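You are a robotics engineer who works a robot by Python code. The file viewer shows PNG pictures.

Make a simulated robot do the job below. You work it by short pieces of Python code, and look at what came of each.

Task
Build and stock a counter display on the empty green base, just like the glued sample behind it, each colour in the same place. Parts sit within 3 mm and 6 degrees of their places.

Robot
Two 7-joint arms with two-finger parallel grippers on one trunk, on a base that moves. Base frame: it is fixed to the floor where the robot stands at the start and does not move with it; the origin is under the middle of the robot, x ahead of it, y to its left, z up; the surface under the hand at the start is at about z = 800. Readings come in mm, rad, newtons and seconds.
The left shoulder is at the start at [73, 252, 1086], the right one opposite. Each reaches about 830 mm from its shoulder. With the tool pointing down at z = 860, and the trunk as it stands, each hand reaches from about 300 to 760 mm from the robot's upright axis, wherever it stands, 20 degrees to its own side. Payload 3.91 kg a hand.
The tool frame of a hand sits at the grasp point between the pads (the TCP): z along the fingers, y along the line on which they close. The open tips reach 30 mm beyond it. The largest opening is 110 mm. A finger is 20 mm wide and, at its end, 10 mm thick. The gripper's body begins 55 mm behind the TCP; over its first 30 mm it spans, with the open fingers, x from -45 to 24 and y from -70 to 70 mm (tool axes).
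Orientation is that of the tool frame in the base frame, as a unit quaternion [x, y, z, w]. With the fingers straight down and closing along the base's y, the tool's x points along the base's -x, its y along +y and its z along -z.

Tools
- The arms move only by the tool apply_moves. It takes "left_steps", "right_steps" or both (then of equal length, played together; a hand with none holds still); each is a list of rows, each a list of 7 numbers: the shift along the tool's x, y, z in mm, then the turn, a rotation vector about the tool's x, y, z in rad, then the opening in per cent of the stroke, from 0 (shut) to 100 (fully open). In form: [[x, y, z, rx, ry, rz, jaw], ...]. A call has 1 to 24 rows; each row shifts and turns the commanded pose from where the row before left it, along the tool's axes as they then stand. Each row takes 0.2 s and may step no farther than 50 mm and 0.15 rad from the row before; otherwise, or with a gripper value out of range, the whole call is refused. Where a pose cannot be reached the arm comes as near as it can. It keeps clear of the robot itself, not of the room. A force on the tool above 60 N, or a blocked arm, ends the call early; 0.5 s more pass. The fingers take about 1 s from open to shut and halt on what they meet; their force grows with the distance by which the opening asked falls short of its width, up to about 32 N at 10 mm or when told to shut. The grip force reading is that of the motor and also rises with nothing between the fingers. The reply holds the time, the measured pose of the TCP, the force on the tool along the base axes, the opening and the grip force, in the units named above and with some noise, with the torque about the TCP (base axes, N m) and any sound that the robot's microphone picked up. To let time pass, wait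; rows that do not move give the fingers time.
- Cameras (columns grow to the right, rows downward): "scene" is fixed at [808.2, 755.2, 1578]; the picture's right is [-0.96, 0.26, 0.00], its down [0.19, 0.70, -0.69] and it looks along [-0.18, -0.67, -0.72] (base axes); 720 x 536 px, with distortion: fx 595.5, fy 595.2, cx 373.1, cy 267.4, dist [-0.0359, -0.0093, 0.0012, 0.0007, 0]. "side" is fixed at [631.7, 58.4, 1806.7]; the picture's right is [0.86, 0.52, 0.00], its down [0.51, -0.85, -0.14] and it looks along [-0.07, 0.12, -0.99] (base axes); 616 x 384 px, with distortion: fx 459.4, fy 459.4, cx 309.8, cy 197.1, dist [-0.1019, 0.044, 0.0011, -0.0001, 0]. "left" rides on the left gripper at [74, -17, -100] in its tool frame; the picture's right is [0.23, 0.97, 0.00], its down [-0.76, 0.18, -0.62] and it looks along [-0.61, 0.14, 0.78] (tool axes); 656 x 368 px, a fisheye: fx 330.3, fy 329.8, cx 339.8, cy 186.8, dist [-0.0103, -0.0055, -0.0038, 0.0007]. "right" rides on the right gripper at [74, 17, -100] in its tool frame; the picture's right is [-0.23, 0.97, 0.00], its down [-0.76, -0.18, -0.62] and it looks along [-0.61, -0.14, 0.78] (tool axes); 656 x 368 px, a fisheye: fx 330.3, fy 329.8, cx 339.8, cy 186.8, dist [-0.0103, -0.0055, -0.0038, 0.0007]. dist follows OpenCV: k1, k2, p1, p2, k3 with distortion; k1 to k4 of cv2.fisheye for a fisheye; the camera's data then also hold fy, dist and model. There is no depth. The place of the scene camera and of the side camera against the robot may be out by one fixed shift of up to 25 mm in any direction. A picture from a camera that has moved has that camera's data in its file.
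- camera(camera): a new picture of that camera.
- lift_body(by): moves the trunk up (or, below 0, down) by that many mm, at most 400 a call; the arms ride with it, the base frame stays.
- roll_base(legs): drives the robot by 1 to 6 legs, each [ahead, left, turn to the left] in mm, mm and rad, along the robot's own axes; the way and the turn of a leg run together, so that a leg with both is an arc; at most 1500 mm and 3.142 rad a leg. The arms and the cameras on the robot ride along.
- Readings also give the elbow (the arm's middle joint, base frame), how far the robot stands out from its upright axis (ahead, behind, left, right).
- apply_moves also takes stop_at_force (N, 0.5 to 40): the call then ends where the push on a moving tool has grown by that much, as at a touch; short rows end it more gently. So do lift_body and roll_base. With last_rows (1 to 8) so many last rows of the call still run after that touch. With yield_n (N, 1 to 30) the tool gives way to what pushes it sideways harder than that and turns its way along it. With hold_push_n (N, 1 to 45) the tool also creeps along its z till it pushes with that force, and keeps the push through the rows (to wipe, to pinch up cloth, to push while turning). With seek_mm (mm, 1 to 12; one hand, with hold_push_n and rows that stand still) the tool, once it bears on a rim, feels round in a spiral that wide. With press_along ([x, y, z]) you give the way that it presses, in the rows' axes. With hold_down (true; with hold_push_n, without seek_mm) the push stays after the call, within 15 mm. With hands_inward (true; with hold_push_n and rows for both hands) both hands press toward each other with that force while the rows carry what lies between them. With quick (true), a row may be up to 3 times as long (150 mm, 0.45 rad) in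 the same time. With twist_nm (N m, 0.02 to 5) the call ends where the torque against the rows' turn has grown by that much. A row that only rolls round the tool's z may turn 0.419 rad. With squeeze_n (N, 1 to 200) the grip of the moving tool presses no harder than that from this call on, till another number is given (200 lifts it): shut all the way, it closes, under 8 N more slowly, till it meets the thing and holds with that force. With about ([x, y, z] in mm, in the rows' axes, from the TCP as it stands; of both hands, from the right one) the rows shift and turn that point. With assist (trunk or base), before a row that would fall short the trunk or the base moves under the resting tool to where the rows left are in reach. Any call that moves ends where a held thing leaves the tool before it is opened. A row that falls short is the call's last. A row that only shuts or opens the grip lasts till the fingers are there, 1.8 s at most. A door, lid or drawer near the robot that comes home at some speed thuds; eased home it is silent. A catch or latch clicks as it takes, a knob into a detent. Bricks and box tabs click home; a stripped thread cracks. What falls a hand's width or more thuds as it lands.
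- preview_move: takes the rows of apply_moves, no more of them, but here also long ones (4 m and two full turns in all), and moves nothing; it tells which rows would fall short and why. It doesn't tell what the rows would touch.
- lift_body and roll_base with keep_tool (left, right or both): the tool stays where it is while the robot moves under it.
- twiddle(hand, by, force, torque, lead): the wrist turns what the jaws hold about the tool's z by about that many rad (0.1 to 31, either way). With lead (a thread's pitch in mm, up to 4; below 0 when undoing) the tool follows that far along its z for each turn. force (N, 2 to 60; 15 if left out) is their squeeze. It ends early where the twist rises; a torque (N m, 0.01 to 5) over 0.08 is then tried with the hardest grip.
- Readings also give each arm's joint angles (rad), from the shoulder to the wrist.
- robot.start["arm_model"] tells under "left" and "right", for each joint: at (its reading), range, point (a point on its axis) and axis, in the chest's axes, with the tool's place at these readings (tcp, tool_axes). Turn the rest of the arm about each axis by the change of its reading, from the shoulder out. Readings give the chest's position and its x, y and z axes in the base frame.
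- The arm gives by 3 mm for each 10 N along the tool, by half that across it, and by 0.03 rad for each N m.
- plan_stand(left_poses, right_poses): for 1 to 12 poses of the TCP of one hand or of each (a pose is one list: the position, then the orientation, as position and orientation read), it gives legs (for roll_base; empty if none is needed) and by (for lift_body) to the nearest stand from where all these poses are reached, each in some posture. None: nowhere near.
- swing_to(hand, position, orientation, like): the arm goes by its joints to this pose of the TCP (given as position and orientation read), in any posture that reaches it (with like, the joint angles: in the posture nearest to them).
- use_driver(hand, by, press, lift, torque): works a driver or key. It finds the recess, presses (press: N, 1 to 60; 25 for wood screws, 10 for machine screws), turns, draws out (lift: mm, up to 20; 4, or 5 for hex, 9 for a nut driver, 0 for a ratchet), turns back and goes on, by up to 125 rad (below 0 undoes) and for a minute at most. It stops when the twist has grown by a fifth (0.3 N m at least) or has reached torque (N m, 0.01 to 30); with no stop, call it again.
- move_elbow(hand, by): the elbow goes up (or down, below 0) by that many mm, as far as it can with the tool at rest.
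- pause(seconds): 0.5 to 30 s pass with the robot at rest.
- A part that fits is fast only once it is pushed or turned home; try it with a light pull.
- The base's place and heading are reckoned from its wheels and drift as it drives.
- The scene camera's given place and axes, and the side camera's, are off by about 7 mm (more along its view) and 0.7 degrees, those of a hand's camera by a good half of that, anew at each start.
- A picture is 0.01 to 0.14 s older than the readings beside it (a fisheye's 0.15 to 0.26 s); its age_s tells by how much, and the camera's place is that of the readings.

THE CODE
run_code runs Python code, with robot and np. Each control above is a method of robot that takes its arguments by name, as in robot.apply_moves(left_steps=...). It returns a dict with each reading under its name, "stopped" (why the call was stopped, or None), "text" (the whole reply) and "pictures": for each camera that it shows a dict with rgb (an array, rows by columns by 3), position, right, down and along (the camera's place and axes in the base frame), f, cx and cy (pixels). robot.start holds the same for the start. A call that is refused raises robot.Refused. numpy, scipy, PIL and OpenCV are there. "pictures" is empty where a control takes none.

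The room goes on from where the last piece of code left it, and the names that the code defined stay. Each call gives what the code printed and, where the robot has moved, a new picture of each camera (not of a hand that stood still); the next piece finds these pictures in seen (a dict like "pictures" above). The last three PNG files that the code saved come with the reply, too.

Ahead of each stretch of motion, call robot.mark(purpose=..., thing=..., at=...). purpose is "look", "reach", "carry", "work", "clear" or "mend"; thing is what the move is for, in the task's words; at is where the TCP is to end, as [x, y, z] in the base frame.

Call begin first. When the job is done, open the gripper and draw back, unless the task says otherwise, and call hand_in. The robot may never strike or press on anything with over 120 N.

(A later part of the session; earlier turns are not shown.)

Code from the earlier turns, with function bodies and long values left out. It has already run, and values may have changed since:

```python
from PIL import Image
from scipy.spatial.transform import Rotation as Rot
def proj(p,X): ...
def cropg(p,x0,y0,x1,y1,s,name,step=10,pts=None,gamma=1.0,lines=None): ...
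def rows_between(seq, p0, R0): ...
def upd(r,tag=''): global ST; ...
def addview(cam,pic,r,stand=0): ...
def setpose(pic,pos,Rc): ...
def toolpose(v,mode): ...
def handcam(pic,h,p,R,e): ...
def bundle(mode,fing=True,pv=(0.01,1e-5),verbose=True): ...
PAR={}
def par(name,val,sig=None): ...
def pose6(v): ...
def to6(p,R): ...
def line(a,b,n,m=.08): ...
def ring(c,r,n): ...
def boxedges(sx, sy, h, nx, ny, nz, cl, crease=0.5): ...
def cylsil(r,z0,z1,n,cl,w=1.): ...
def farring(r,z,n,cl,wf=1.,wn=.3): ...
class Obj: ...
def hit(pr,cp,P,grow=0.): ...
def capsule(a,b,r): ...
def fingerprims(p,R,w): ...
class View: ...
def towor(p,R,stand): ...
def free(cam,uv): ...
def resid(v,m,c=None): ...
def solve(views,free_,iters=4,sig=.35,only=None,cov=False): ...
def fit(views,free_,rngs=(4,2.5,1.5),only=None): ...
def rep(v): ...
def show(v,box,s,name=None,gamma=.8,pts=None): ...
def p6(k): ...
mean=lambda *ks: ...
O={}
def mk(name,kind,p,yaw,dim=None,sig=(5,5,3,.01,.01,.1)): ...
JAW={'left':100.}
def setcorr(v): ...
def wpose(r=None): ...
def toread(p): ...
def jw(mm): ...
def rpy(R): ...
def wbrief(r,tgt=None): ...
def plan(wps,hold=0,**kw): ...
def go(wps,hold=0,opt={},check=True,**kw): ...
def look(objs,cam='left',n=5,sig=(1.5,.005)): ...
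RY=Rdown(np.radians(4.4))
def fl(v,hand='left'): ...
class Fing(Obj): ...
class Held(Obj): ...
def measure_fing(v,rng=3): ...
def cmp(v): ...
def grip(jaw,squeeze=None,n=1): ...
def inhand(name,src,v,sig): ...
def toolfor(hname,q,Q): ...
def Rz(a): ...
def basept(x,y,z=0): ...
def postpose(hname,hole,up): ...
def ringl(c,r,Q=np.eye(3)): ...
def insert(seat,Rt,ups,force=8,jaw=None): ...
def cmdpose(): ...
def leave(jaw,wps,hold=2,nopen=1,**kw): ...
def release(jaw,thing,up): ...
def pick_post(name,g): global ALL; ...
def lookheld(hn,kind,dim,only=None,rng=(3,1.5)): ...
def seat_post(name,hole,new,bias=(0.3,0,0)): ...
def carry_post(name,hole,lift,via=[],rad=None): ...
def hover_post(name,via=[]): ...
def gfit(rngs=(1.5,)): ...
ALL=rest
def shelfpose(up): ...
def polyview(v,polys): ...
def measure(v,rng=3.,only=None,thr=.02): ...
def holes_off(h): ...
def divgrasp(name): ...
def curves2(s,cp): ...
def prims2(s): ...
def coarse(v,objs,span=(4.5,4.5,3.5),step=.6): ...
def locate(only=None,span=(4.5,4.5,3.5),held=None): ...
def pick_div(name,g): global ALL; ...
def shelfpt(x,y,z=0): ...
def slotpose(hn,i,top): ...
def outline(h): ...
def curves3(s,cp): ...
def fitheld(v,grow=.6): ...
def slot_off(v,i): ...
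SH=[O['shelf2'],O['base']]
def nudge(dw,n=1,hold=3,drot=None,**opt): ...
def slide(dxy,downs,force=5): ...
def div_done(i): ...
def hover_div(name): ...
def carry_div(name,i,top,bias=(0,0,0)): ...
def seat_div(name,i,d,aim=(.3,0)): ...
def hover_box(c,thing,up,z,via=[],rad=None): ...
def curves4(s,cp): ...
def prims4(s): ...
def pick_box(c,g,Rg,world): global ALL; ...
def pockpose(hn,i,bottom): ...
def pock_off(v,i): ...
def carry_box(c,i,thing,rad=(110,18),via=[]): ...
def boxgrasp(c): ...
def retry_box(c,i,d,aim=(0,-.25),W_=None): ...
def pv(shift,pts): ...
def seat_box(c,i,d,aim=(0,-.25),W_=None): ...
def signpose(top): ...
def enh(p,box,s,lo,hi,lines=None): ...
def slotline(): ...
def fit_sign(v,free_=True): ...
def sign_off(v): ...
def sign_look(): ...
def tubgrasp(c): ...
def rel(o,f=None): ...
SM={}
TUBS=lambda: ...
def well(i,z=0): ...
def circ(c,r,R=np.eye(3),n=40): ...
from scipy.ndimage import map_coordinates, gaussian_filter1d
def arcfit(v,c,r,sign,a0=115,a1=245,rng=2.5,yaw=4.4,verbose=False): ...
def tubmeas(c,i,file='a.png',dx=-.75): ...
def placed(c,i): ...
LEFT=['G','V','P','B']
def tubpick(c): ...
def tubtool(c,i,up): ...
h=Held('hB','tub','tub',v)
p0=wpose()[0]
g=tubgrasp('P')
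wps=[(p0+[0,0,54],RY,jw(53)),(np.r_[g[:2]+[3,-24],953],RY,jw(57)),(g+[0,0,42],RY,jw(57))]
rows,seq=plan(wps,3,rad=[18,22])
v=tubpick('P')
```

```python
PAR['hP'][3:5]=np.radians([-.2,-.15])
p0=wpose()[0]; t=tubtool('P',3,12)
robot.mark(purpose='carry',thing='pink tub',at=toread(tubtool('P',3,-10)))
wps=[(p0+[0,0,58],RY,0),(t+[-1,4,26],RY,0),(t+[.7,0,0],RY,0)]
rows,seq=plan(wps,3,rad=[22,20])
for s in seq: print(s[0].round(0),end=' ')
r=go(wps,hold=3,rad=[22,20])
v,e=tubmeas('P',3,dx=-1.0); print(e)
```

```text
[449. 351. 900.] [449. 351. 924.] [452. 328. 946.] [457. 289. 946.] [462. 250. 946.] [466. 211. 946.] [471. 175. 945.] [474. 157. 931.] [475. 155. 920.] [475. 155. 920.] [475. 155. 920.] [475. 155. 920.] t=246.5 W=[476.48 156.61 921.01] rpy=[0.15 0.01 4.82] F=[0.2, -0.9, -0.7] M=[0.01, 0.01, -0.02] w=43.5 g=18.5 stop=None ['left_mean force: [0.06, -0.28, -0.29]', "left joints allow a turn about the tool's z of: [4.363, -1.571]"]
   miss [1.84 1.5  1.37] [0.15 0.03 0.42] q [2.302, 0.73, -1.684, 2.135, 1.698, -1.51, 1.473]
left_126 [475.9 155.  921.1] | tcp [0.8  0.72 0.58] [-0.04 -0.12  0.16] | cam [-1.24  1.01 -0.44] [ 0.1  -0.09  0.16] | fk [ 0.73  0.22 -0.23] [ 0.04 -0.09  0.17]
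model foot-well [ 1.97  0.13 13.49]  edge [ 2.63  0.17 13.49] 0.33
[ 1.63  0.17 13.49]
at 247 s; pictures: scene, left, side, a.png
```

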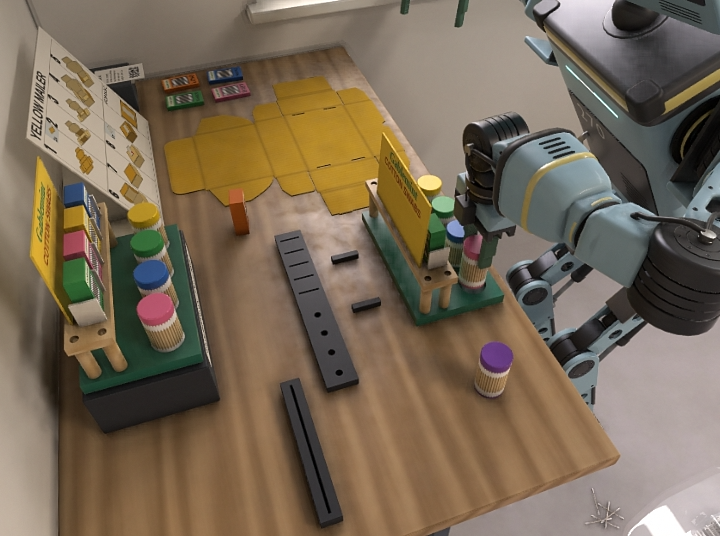

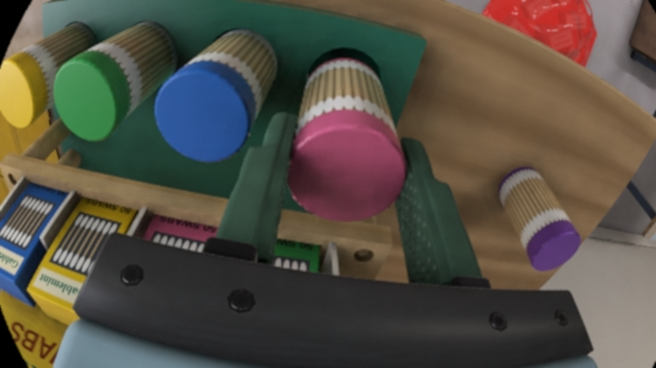

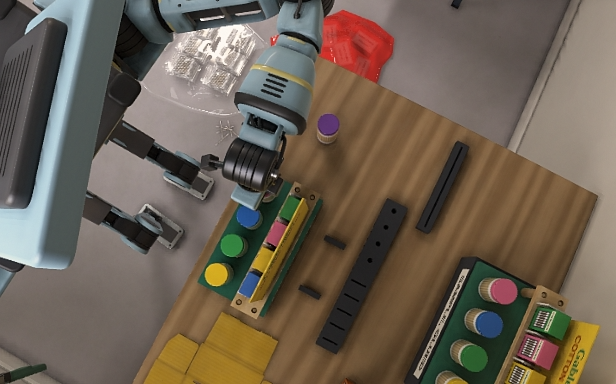

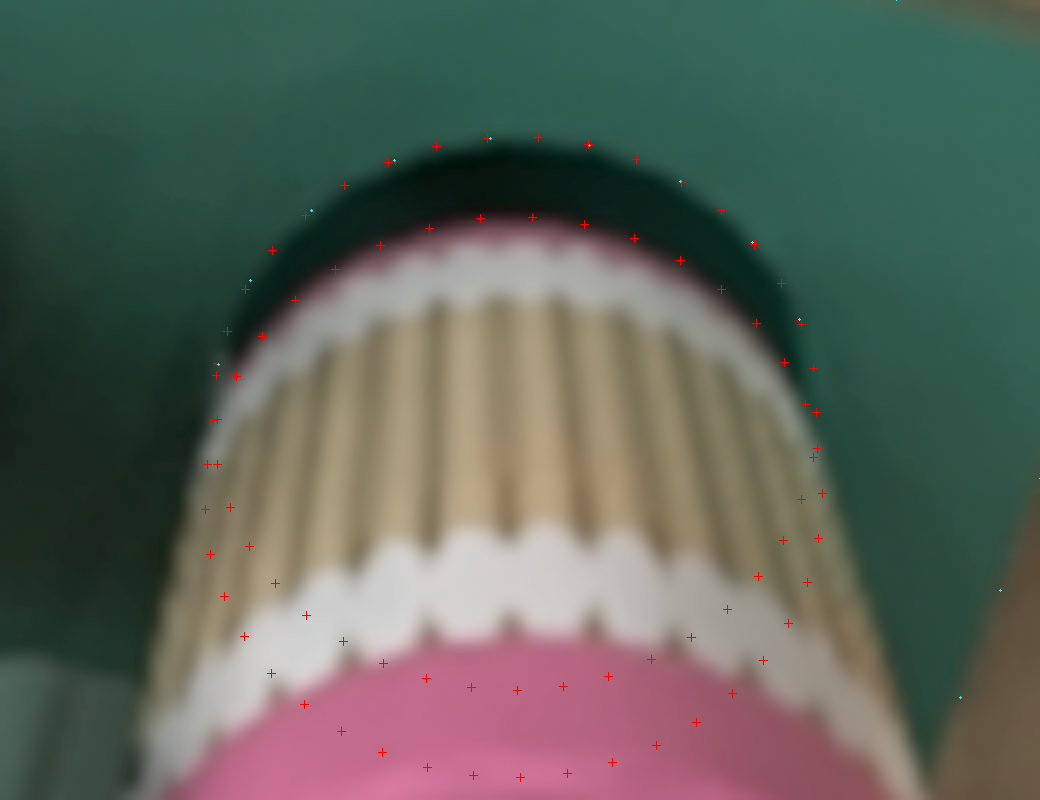

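```python
r=nudge([-1.0,-0.1,-10.4],n=2,hold=3)
v,e=tubmeas('P',3,dx=-1.0); print(e)
```

```text
t=247.6 W=[475.5  155.25 910.43] rpy=[ 0.07 -0.01  4.9 ] F=[0.0, 0.3, -0.5] M=[0.0, 0.02, -0.02] w=43.5 g=18.4 stop=None ['left_mean force: [-0.29, -0.12, -0.41]', "left joints allow a turn about the tool's z of: [4.363, -1.571]"]
left_127 [475.2 155.4 910.4] | tcp [0.45 0.89 0.53] [-0.04 -0.11  0.13] | cam [-0.59  2.5  -1.08] [-0.01 -0.09  0.15] | fk [ 0.22  0.64 -0.2 ] [-0.05 -0.01  0.11]
model foot-well [1.21 0.42 2.74]  edge [1.85 0.43 2.74] 0.32
[0.85 0.43 2.74]
at 248 s; pictures: scene, left, side, a.png
```

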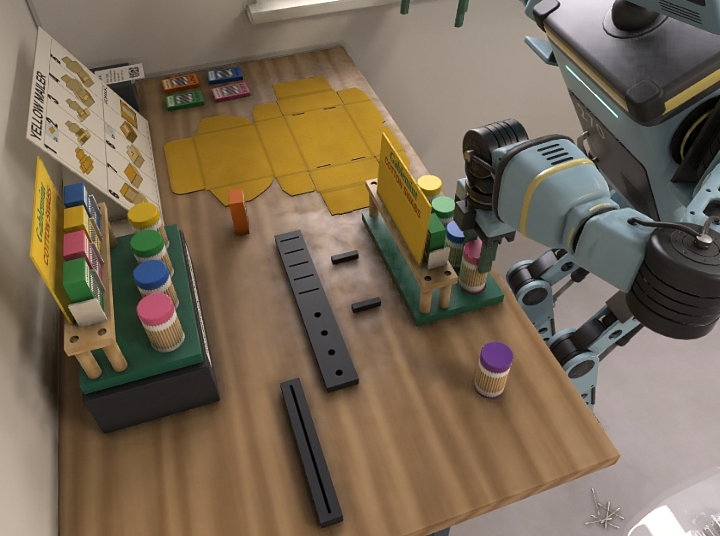

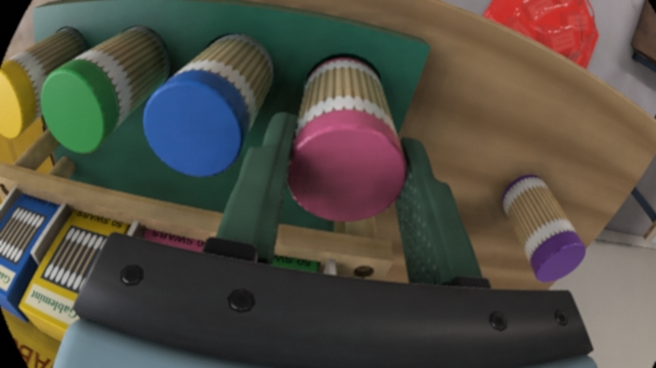

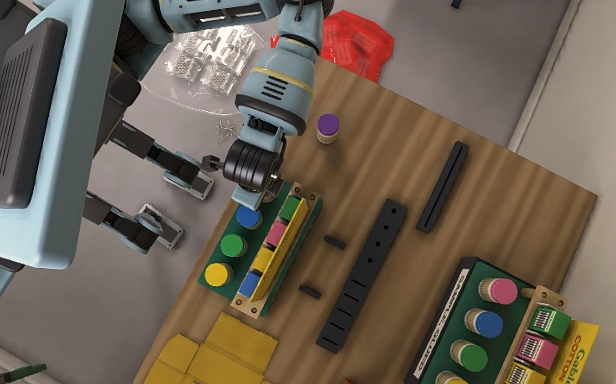

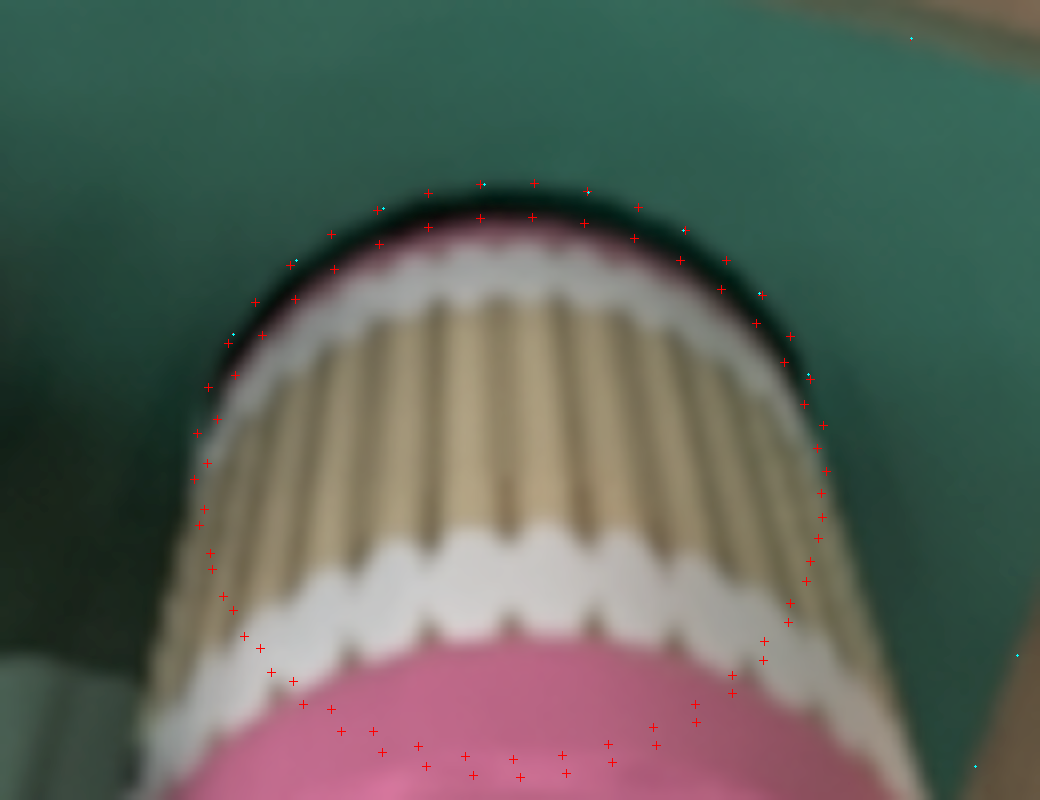

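```python
r=slide([-0.55,-0.15],[1,3,6,9,11.7,13.7,15.3],force=5)
v=locate(only=SH,held=('hP','tub','tub'))
h=Held('hP','tub','tub',v); print(rel(h))
```

```text
t=249.7 W=[474.25 155.51 898.68] rpy=[ 0.19 -0.    4.87] F=[0.5, 0.4, 0.4] M=[0.01, 0.0, 0.02] w=43.5 g=18.9 stop=stopped in row 7 (left hand): the force on the tool changed by as much as was asked; the commanded pose now lies on the row's line, as far along as the tool got ["left joints allow a turn about the tool's z of: [4.363, -1.571]", "stopped in row 7 (left hand): the force on the tool changed by as much as was asked; the commanded pose now lies on the row's line, as far along as the tool got"]
left_128 [474.4 155.6 898.6] | tcp [0.65 1.   0.46] [-0.02 -0.09  0.12] | cam [-0.82  1.25 -1.98] [0.1  0.03 0.04] | fk [0.86 0.47 0.11] [-0.05 -0.11  0.22]
[-82.66  99.78  72.27   0.    -0.14  -3.66]
at 250 s; pictures: scene, left, side
```

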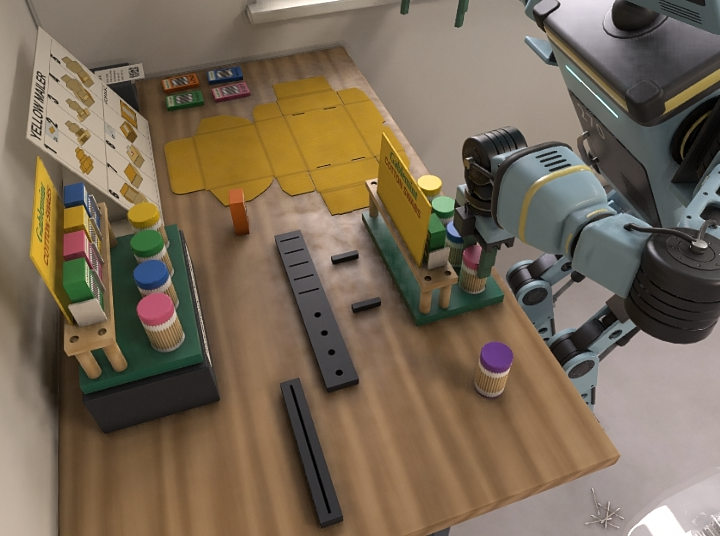

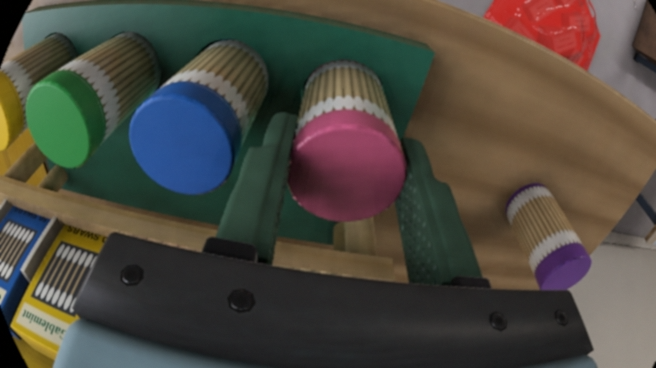

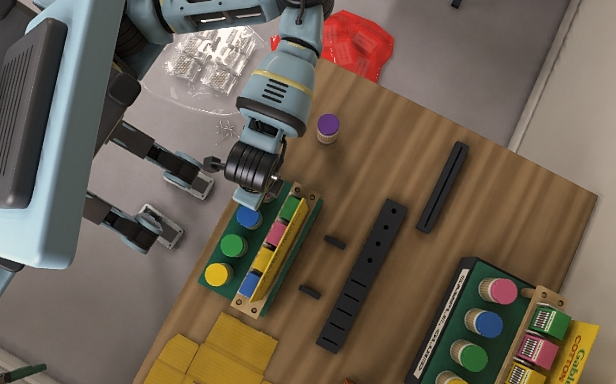

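```python
placed('P',3)
print(rel(O['ss']), PAR['D'+O['ss'].dim], O['ss'].kind)
vs=look(list(ALL),'scene',8); vd=look(list(ALL),'side',8)
def signpose(lean,x0=20.0,z0=68.1,y=0,yaw=0):
    pb,Rb=O['base'].frame(); Q=Rot.from_euler('zy',[yaw,lean],degrees=True).as_matrix(); hgt=PAR['D'+O['ss'].dim][2]
    top=np.array([x0,y,z0])+Q@[0,0,hgt]; return to6(pb+Rb@top,Rb@Q)
old=PAR['ss'].copy()
PAR['ss'][:]=signpose(-4.4); L1=outline(O['ss'])
PAR['ss'][:]=signpose(0); L0=outline(O['ss'])
PAR['ss'][:]=old
a=cropg(vs.cam(),360,115,460,280,6,None,lines=L1); b=cropg(vs.cam(),360,115,460,280,6,None,lines=L0)
Image.fromarray(np.hstack([a,b])).save('a.png')
a=cropg(vd.cam(),230,180,330,320,7,None,lines=L1); b=cropg(vd.cam(),230,180,330,320,7,None,lines=L0)
Image.fromarray(np.hstack([a,b])).save('b.png')
```

```text
[ 10.3    0.44 196.1   -0.02  -4.65 -89.91] [199.68   3.   134.  ] thin
at 250 s; pictures: a.png, b.png
```

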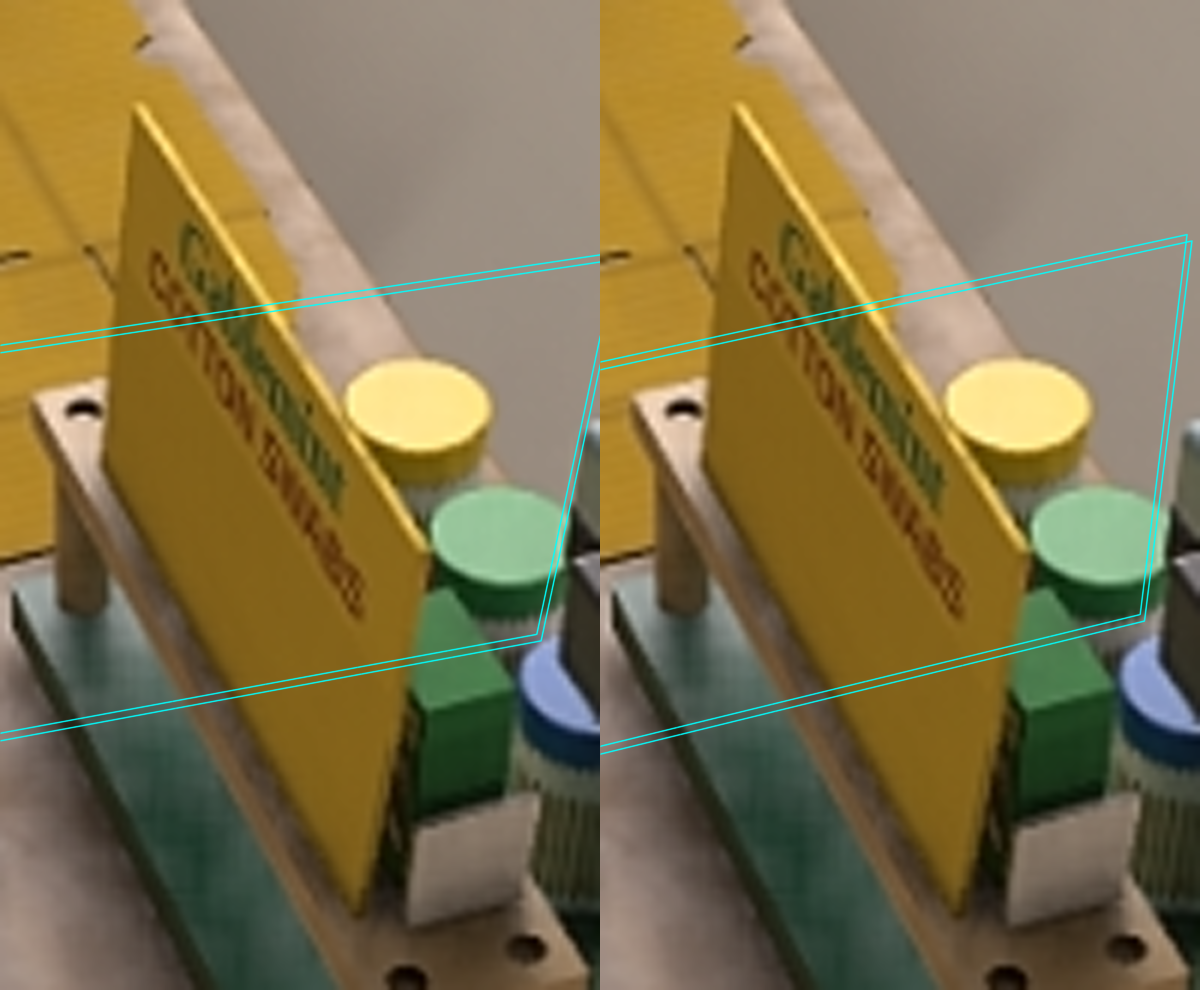

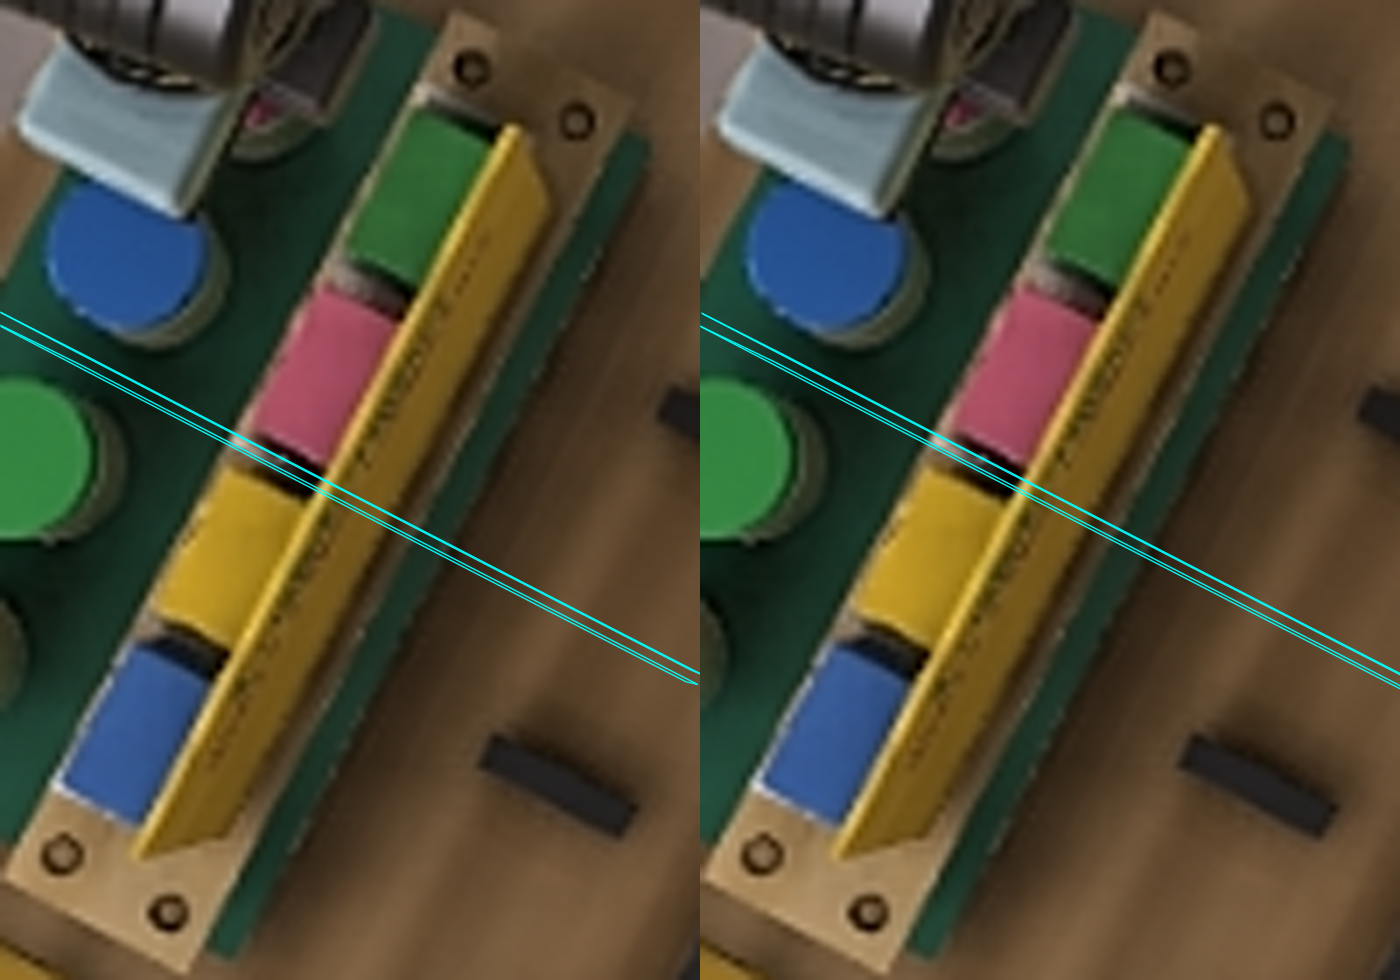

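```python
PAR['D'+O['ss'].dim][2]=131.3
def signpose(lean,x0=20.0,z0=68.1,y=0,yaw=0):
    pb,Rb=O['base'].frame(); Q=Rot.from_euler('zy',[yaw-90,lean],degrees=True).as_matrix(); hgt=PAR['D'+O['ss'].dim][2]
    top=np.array([x0,y,z0])+Q@[0,0,hgt]; return to6(pb+Rb@top,Rb@Q)
PAR['ss'][:]=signpose(-4.4,y=.4); L1=outline(O['ss']); print(rel(O['ss']))
PAR['ss'][:]=signpose(0,y=.4); L0=outline(O['ss'])
PAR['ss'][:]=signpose(-4.4,y=.4)
a=cropg(vs.cam(),360,115,460,280,6,None,lines=L1); b=cropg(vs.cam(),360,115,460,280,6,None,lines=L0)
Image.fromarray(np.hstack([a,b])).save('a.png')
a=cropg(vd.cam(),230,180,330,320,7,None,lines=L1); b=cropg(vd.cam(),230,180,330,320,7,None,lines=L0)
Image.fromarray(np.hstack([a,b])).save('b.png')
print([ (k,rel(O[k]).round(1),PAR['D'+O[k].dim]) for k in('sb0','sb1','sb2','sb3','sd0','sd1','sd2','sd3','sd4')])
```

```text
[  9.93   0.4  199.01  -0.    -4.4  -90.  ]
[('sb0', array([ -7.1, -79.7, 145.5,  -0.1,   0.1,  -0.1]), array([25.34, 41.52, 79.15])), ('sb1', array([ -6.2, -27.6, 145.6,  -0. ,   0.1,   0.1]), array([25.34, 41.52, 79.15])), ('sb2', array([ -7.2,  25.8, 146. ,   0. ,   0. ,   0.3]), array([25.34, 41.52, 79.15])), ('sb3', array([ -6.9,  78.9, 145.5,   0.1,  -0.1,  -0.1]), array([25.34, 41.52, 79.15])), ('sd0', array([  -6.8, -106.2,  116.1,   -0. ,   -0. ,    0.1]), array([34.04,  2.93, 48.  ])), ('sd1', array([ -7.3, -53.1, 116.1,  -0.1,   0. ,   0. ]), array([34.04,  2.93, 48.  ])), ('sd2', array([ -7.4,  -0.3, 116.2,  -0.6,   0.1,  -0. ]), array([34.04,  2.93, 48.  ])), ('sd3', array([ -6.9,  53.1, 116.1,  -0. ,  -0. ,  -0. ]), array([34.04,  2.93, 48.  ])), ('sd4', array([ -6.9, 106.1, 116.1,  -0. ,  -0. ,  -0. ]), array([34.04,  2.93, 48.  ]))]
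at 250 s; pictures: a.png, b.png
```

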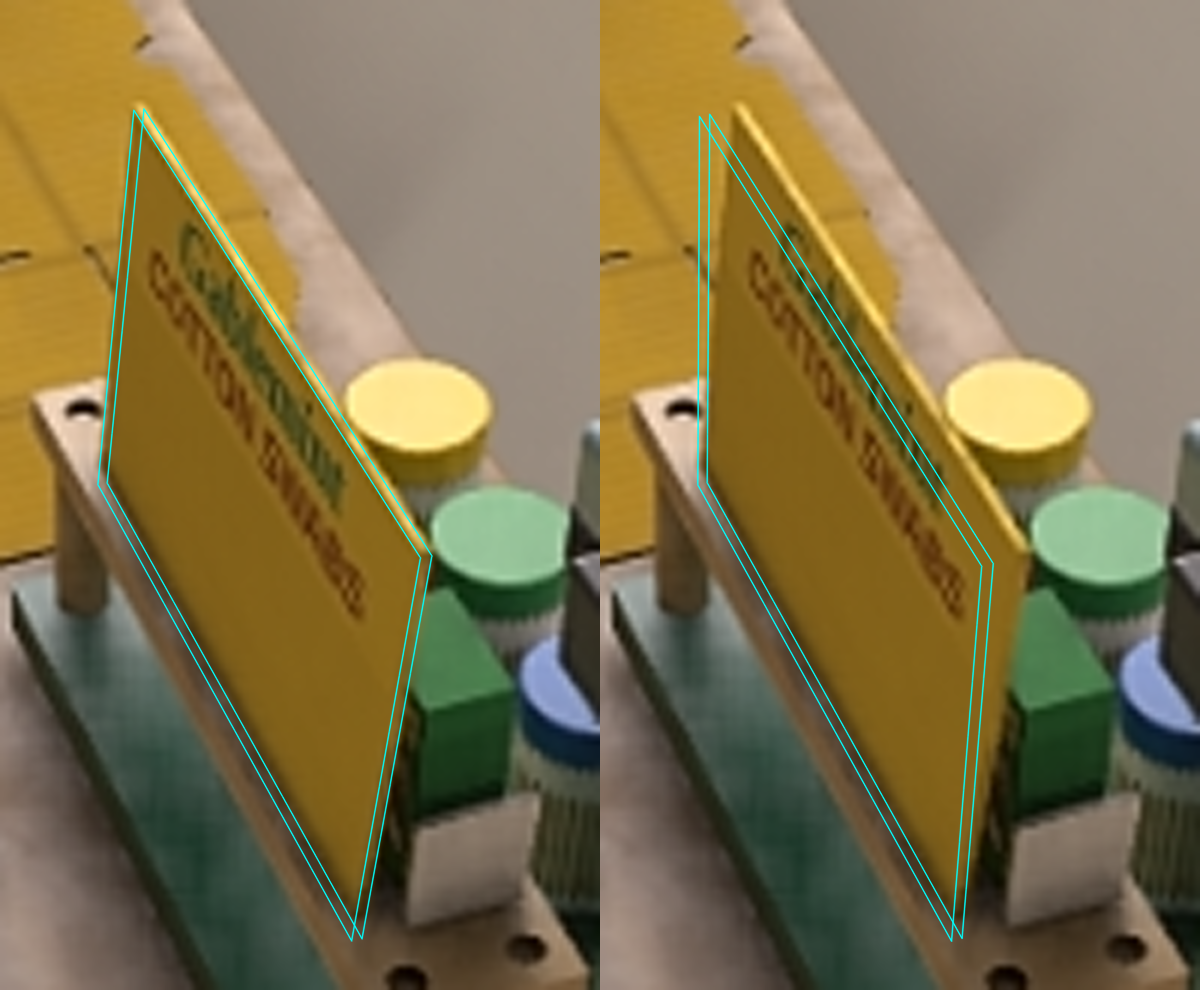

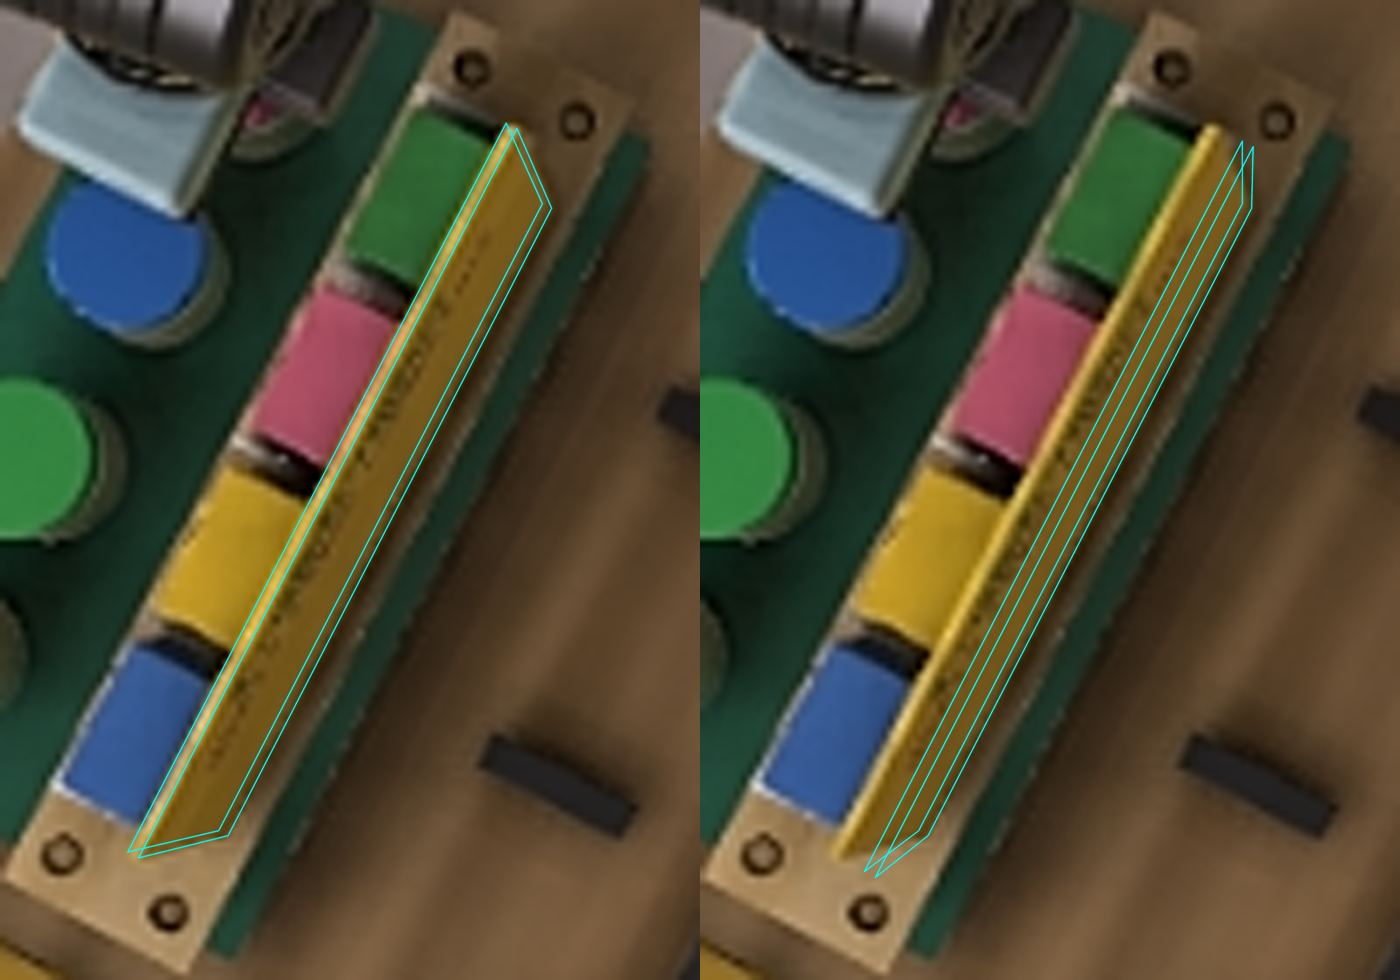

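```python
r=release(jw(53),'pink tub',55)
p0=wpose()[0]; zb=basept(0,0)[2]
B=lambda x,y,z: basept(x,y,z-zb)
robot.mark(purpose='mend',thing='sign',at=toread(B(9.3,0,1032)))
wps=[(p0+[0,0,66],RY,jw(53)),(B(-56,8,1032),RY,jw(53)),(B(-12,0,1032),RY,jw(53))]
rows,seq=plan(wps,3,rad=[22,22])
pb,Rb=O['base'].frame()
for s in seq: print((Rb.T@(s[0]-pb)+[0,0,zb]).round(0),end=' ')
r=go(wps,hold=3,rad=[22,22])
v=locate(only=SH+[O['tub'+c] for c in 'YGBP']+[O['sb%d'%i] for i in range(4)])
print(Rb.T@(wpose()[0]-pb)+[0,0,zb], rpy(wpose()[1]))
show(v,(0,0,656,368),2,'a.png')
cropg(v.cam(),0,0,656,368,2,'b.png',lines=outline(O['ss']));
```

```text
t=250.2 W=[474.35 155.62 898.5 ] rpy=[0.2  0.01 4.86] F=[-0.3, 0.2, 0.0] M=[0.03, -0.03, -0.01] w=52.6 g=0.2 stop=None ['left_mean force: [0.19, 0.26, 0.34]', "left joints allow a turn about the tool's z of: [4.363, -1.571]"]
[-83. 100. 910.] [-83. 100. 934.] [-80.  92. 968.] [-72.  63. 992.] [ -63.   33. 1014.] [ -46.    8. 1031.] [ -23.    2. 1032.] [ -12.   -0. 1032.] [ -12.   -0. 1032.] [ -12.   -0. 1032.] [ -12.   -0. 1032.] t=252.5 W=[ 550.91   60.33 1032.4 ] rpy=[-0.03 -0.09  4.18] F=[0.0, -0.3, 0.1] M=[-0.02, 0.05, 0.0] w=52.6 g=0.1 stop=None ['left_mean force: [0.28, -0.27, 0.26]', "left joints allow a turn about the tool's z of: [4.363, -1.745]"]
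   miss [-1.47 -1.35  0.4 ] [-0.02 -0.09 -0.22] q [2.419, 0.368, -1.555, 1.625, 1.866, -1.679, 1.344]
left_131 [ 551.2   61.3 1032.4] | tcp [0.94 1.94 0.48] [-0.15 -0.    0.31] | cam [-1.51  2.23 -0.88] [-0.08 -0.09  0.13] | fk [1.34 1.54 1.32] [-0.12  0.01  0.29]
[ -13.21   -0.31 1032.43] [-0.15  0.01  4.36]
at 253 s; pictures: scene, left, side, a.png, b.png
```

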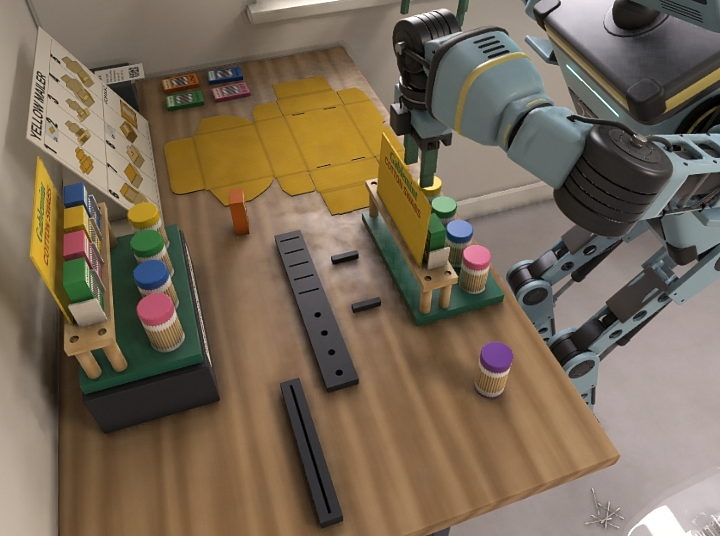

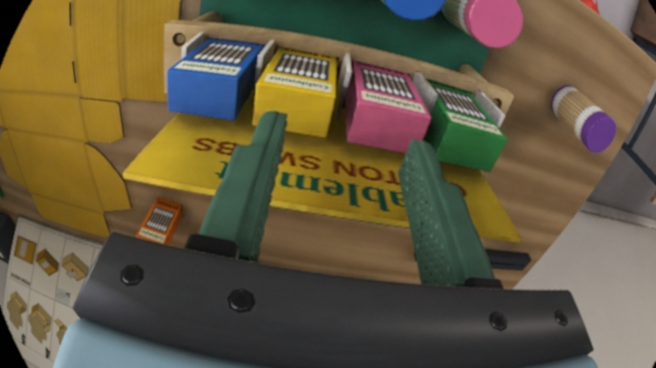

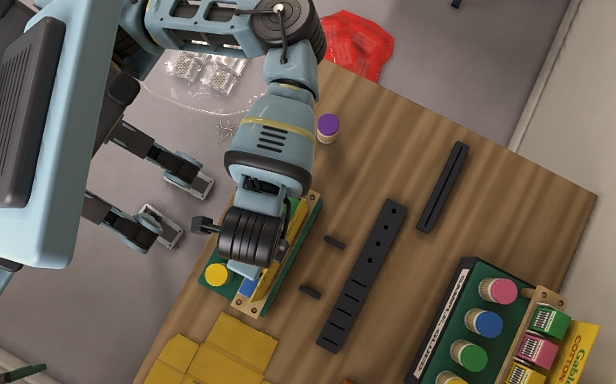

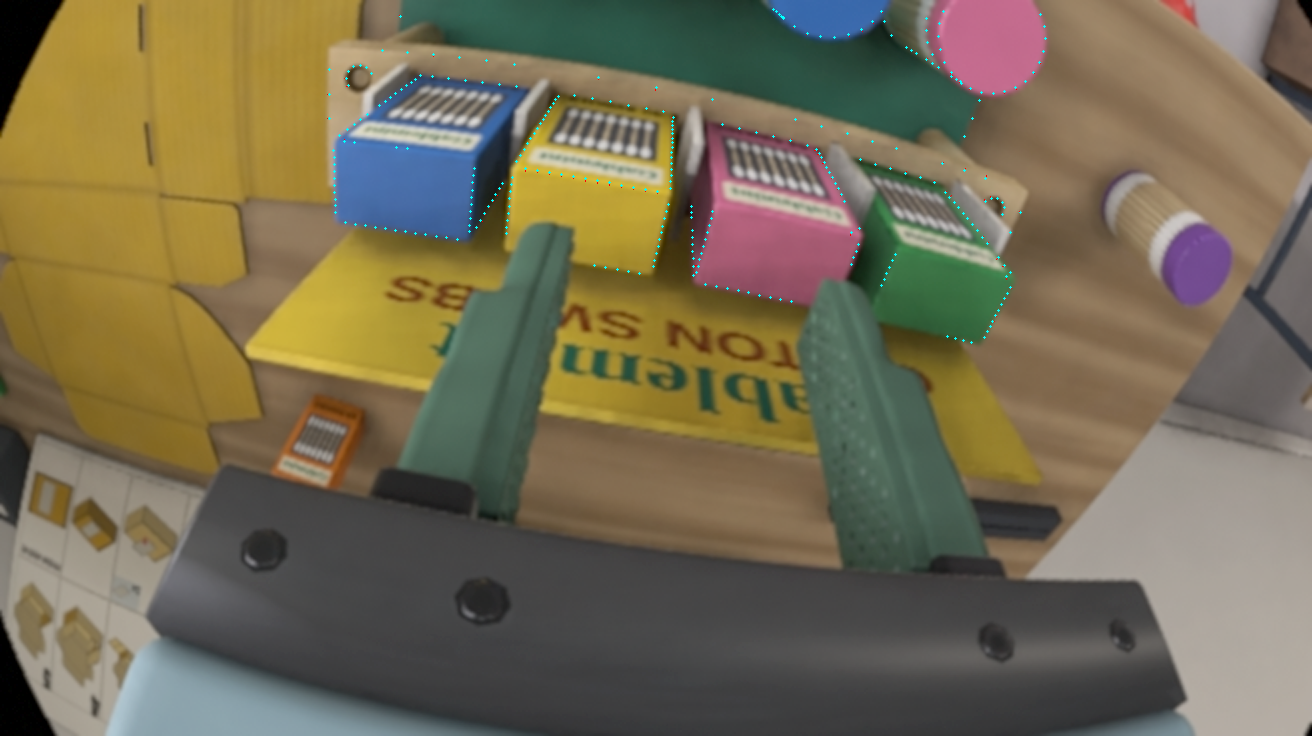

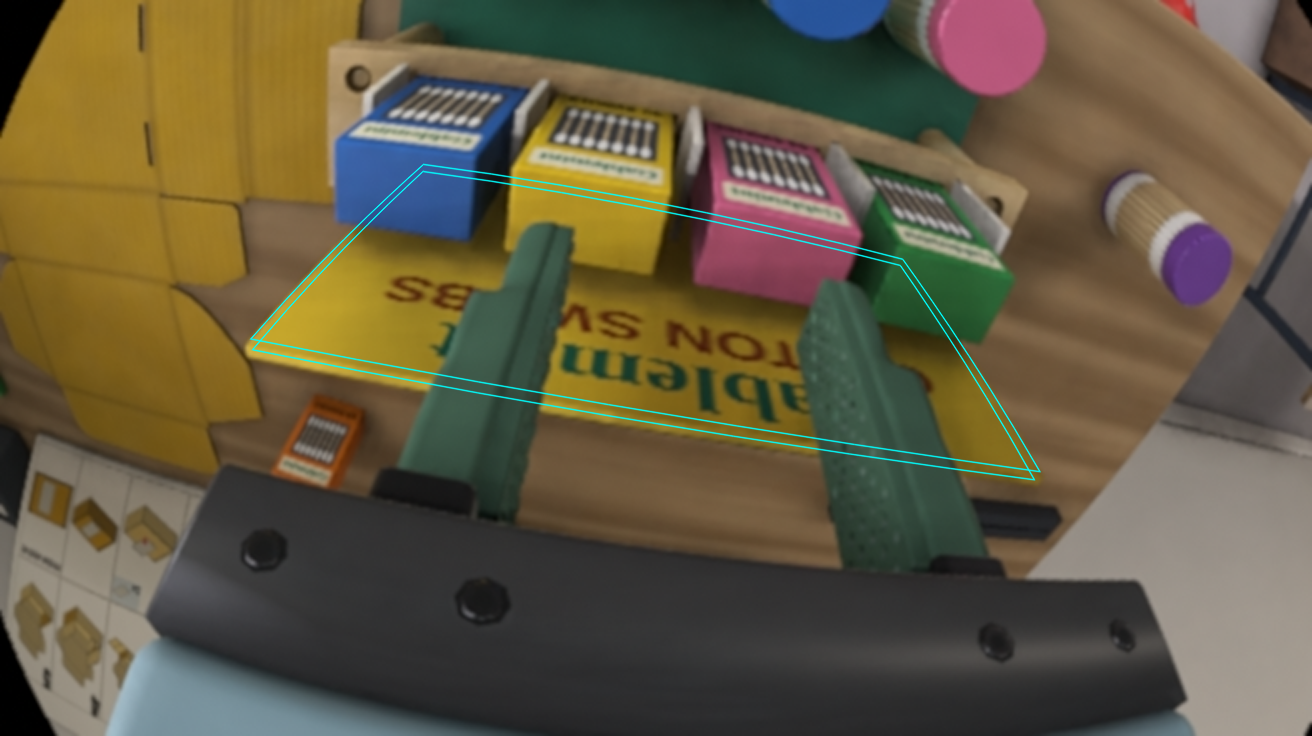

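```python
vh=v
vs=look(list(ALL),'scene',8); vd=look(list(ALL),'side',8)
print({k:(SIG[k] if 'SIG' in globals() else None) for k in ['ss']})
for z0,ln in((70,-4.2),(68.1,-3.5),(71,-4.4)):
    PAR['ss'][:]=signpose(ln,z0=z0,y=0)
    fit([vh,vs,vd],['ss'],(2.5,1.5,1.2),only=[O['ss']]); print(rel(O['ss']))
cropg(vh.cam(),100,140,560,260,3,'a.png',lines=outline(O['ss']));
a=cropg(vs.cam(),360,115,460,280,6,None,lines=outline(O['ss'])); b=cropg(vd.cam(),230,155,330,320,6,None,lines=outline(O['ss']))
Image.fromarray(np.hstack([a,b])).save('b.png')
print(SM if not isinstance(SM,dict) else list(SM))
```

```text
{'ss': None}
[ 10.05   0.18 200.76  -0.37  -4.09 -89.87]
[ 10.58  -0.08 200.15  -0.33  -3.61 -89.78]
[ 10.03   0.19 200.78  -0.38  -4.11 -89.87]
['shelf', 'base', 'sign', 'b0', 't0', 'b1', 't1', 'b2', 't2', 'b3', 't3']
at 253 s; pictures: a.png, b.png
```

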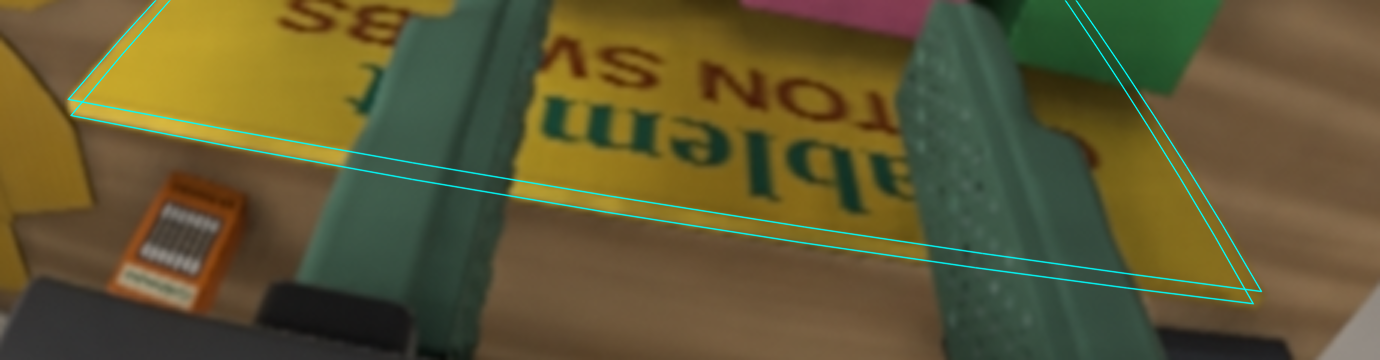

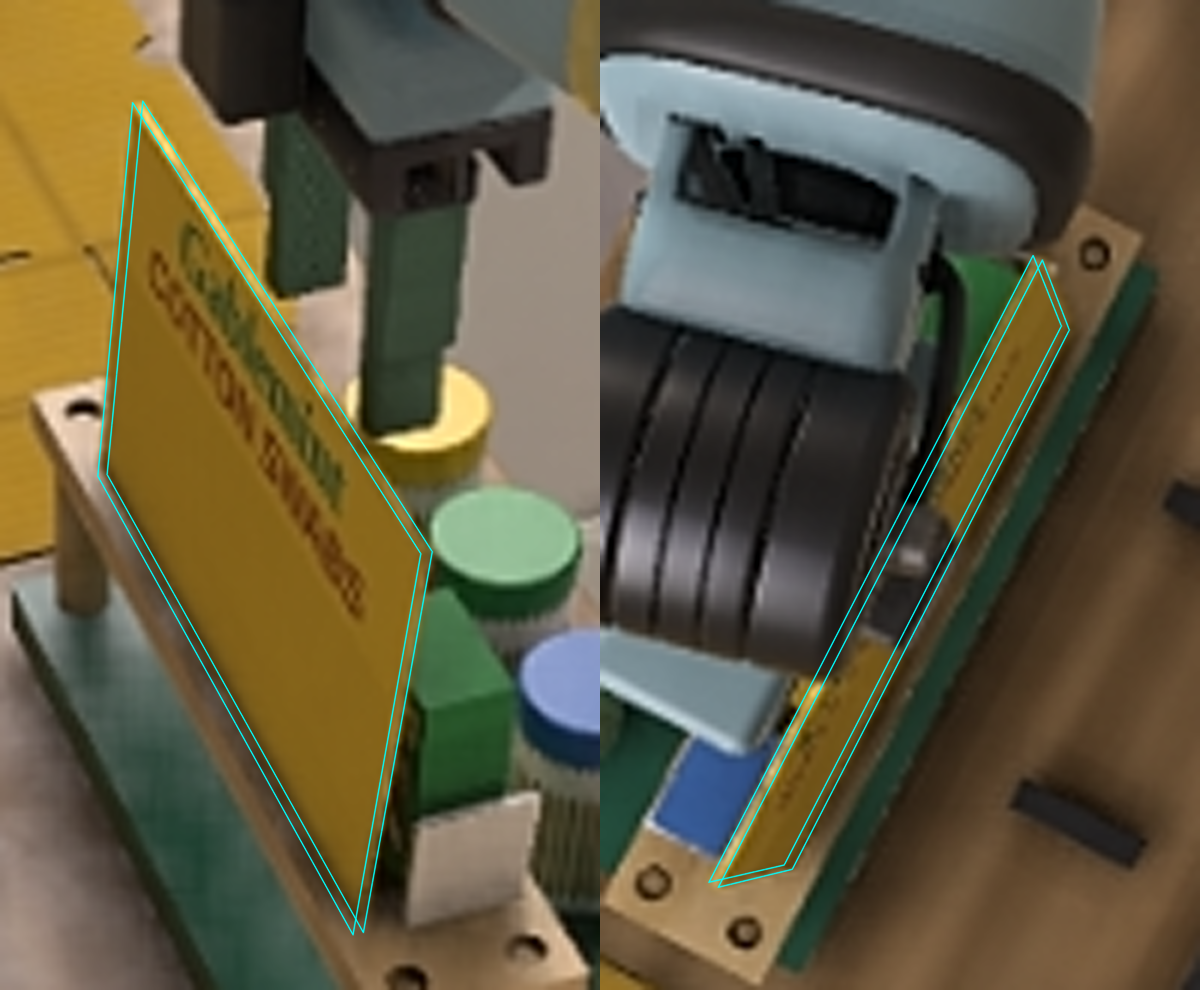

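```python
def along(steps,hold=3,**opt):
    p0,R0=wpose(); j=JAW['left']; c=np.cumsum(steps); seq=[(p0+Rb@[x,0,0],R0,j) for x in c]; seq+=[seq[-1]]*hold
    r=upd(robot.apply_moves(left_steps=rows_between(seq,p0,R0),**opt)); wbrief(r); return r
def signmeas(cands=(-4,-3,-2,-1,0,1,2,3,4),hand=True,files=True):
    views=[]
    if hand:
        vh=locate(only=SH+[O['tub'+c] for c in 'YGBP']+[O['sb%d'%i] for i in range(4)]); views.append(vh)
        print('TCP local',Rb.T@(wpose()[0]-pb)+[0,0,zb], rpy(wpose()[1]))
    vs=look(list(ALL),'scene',8); vd=look(list(ALL),'side',8); views+=[vs,vd]
    # coarse: yellow-brightness of the predicted top edge in the scene picture
    def score(ln):
        PAR['ss'][:]=signpose(ln,z0=69.2,x0=20.1); q,Q=O['ss'].frame(); s=0
        for w in (vs,):
            uv=proj(w.cam(),q+np.linspace(-90,90,40)[:,None]*Q[:,0]); im=w.pic['rgbf']
            s+=map_coordinates(im[...,0]+im[...,1]-1.2*im[...,2],uv.T[::-1],order=1).mean()
        return s
    L=np.arange(-5.5,5.6,.1); sc=[score(l) for l in L]; ln=L[int(np.argmax(sc))]; print('coarse lean',round(ln,2))
    PAR['ss'][:]=signpose(ln,z0=69.2,x0=20.1)
    fit(views,['ss'],(2,1.5,1.2),only=[O['ss']]); e=rel(O['ss']); print('sign',e,'lean from top',np.degrees((e[0]-20.1)/131.5).round(2))
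    if files:
        if hand: cropg(vh.cam(),100,100,560,260,3,'a.png',lines=outline(O['ss']))
        a=cropg(vs.cam(),360,115,460,280,6,None,lines=outline(O['ss'])); b=cropg(vd.cam(),230,155,330,320,6,None,lines=outline(O['ss']))
        Image.fromarray(np.hstack([a,b])).save('b.png')
    return views
r=along([4,4,2.5]+[1.35]*8,hold=3,stop_at_force=4)
vv=signmeas()
```

```text
t=255.5 W=[ 574.3    63.04 1032.83] rpy=[-0.15  0.01  4.36] F=[-0.1, -0.4, -0.1] M=[0.0, 0.01, -0.01] w=52.6 g=0.1 stop=None ['left_mean force: [0.1, -0.16, -0.02]', "left joints allow a turn about the tool's z of: [4.189, -1.745]"]
left_134 [ 573.2   62.8 1032.6] | tcp [-0.12  1.71  0.23] [-0.23 -0.1   0.41] | cam [-1.6   1.28  0.3 ] [-0.19 -0.06  0.24] | fk [1.04 1.67 1.65] [-0.21 -0.11  0.22]
TCP local [   8.88   -0.48 1032.58] [-0.24 -0.08  4.46]
coarse lean 0.5
sign [ 20.53   0.15 201.44  -0.06   0.32 -89.79] lean from top 0.19
at 256 s; pictures: scene, left, side, a.png, b.png
```

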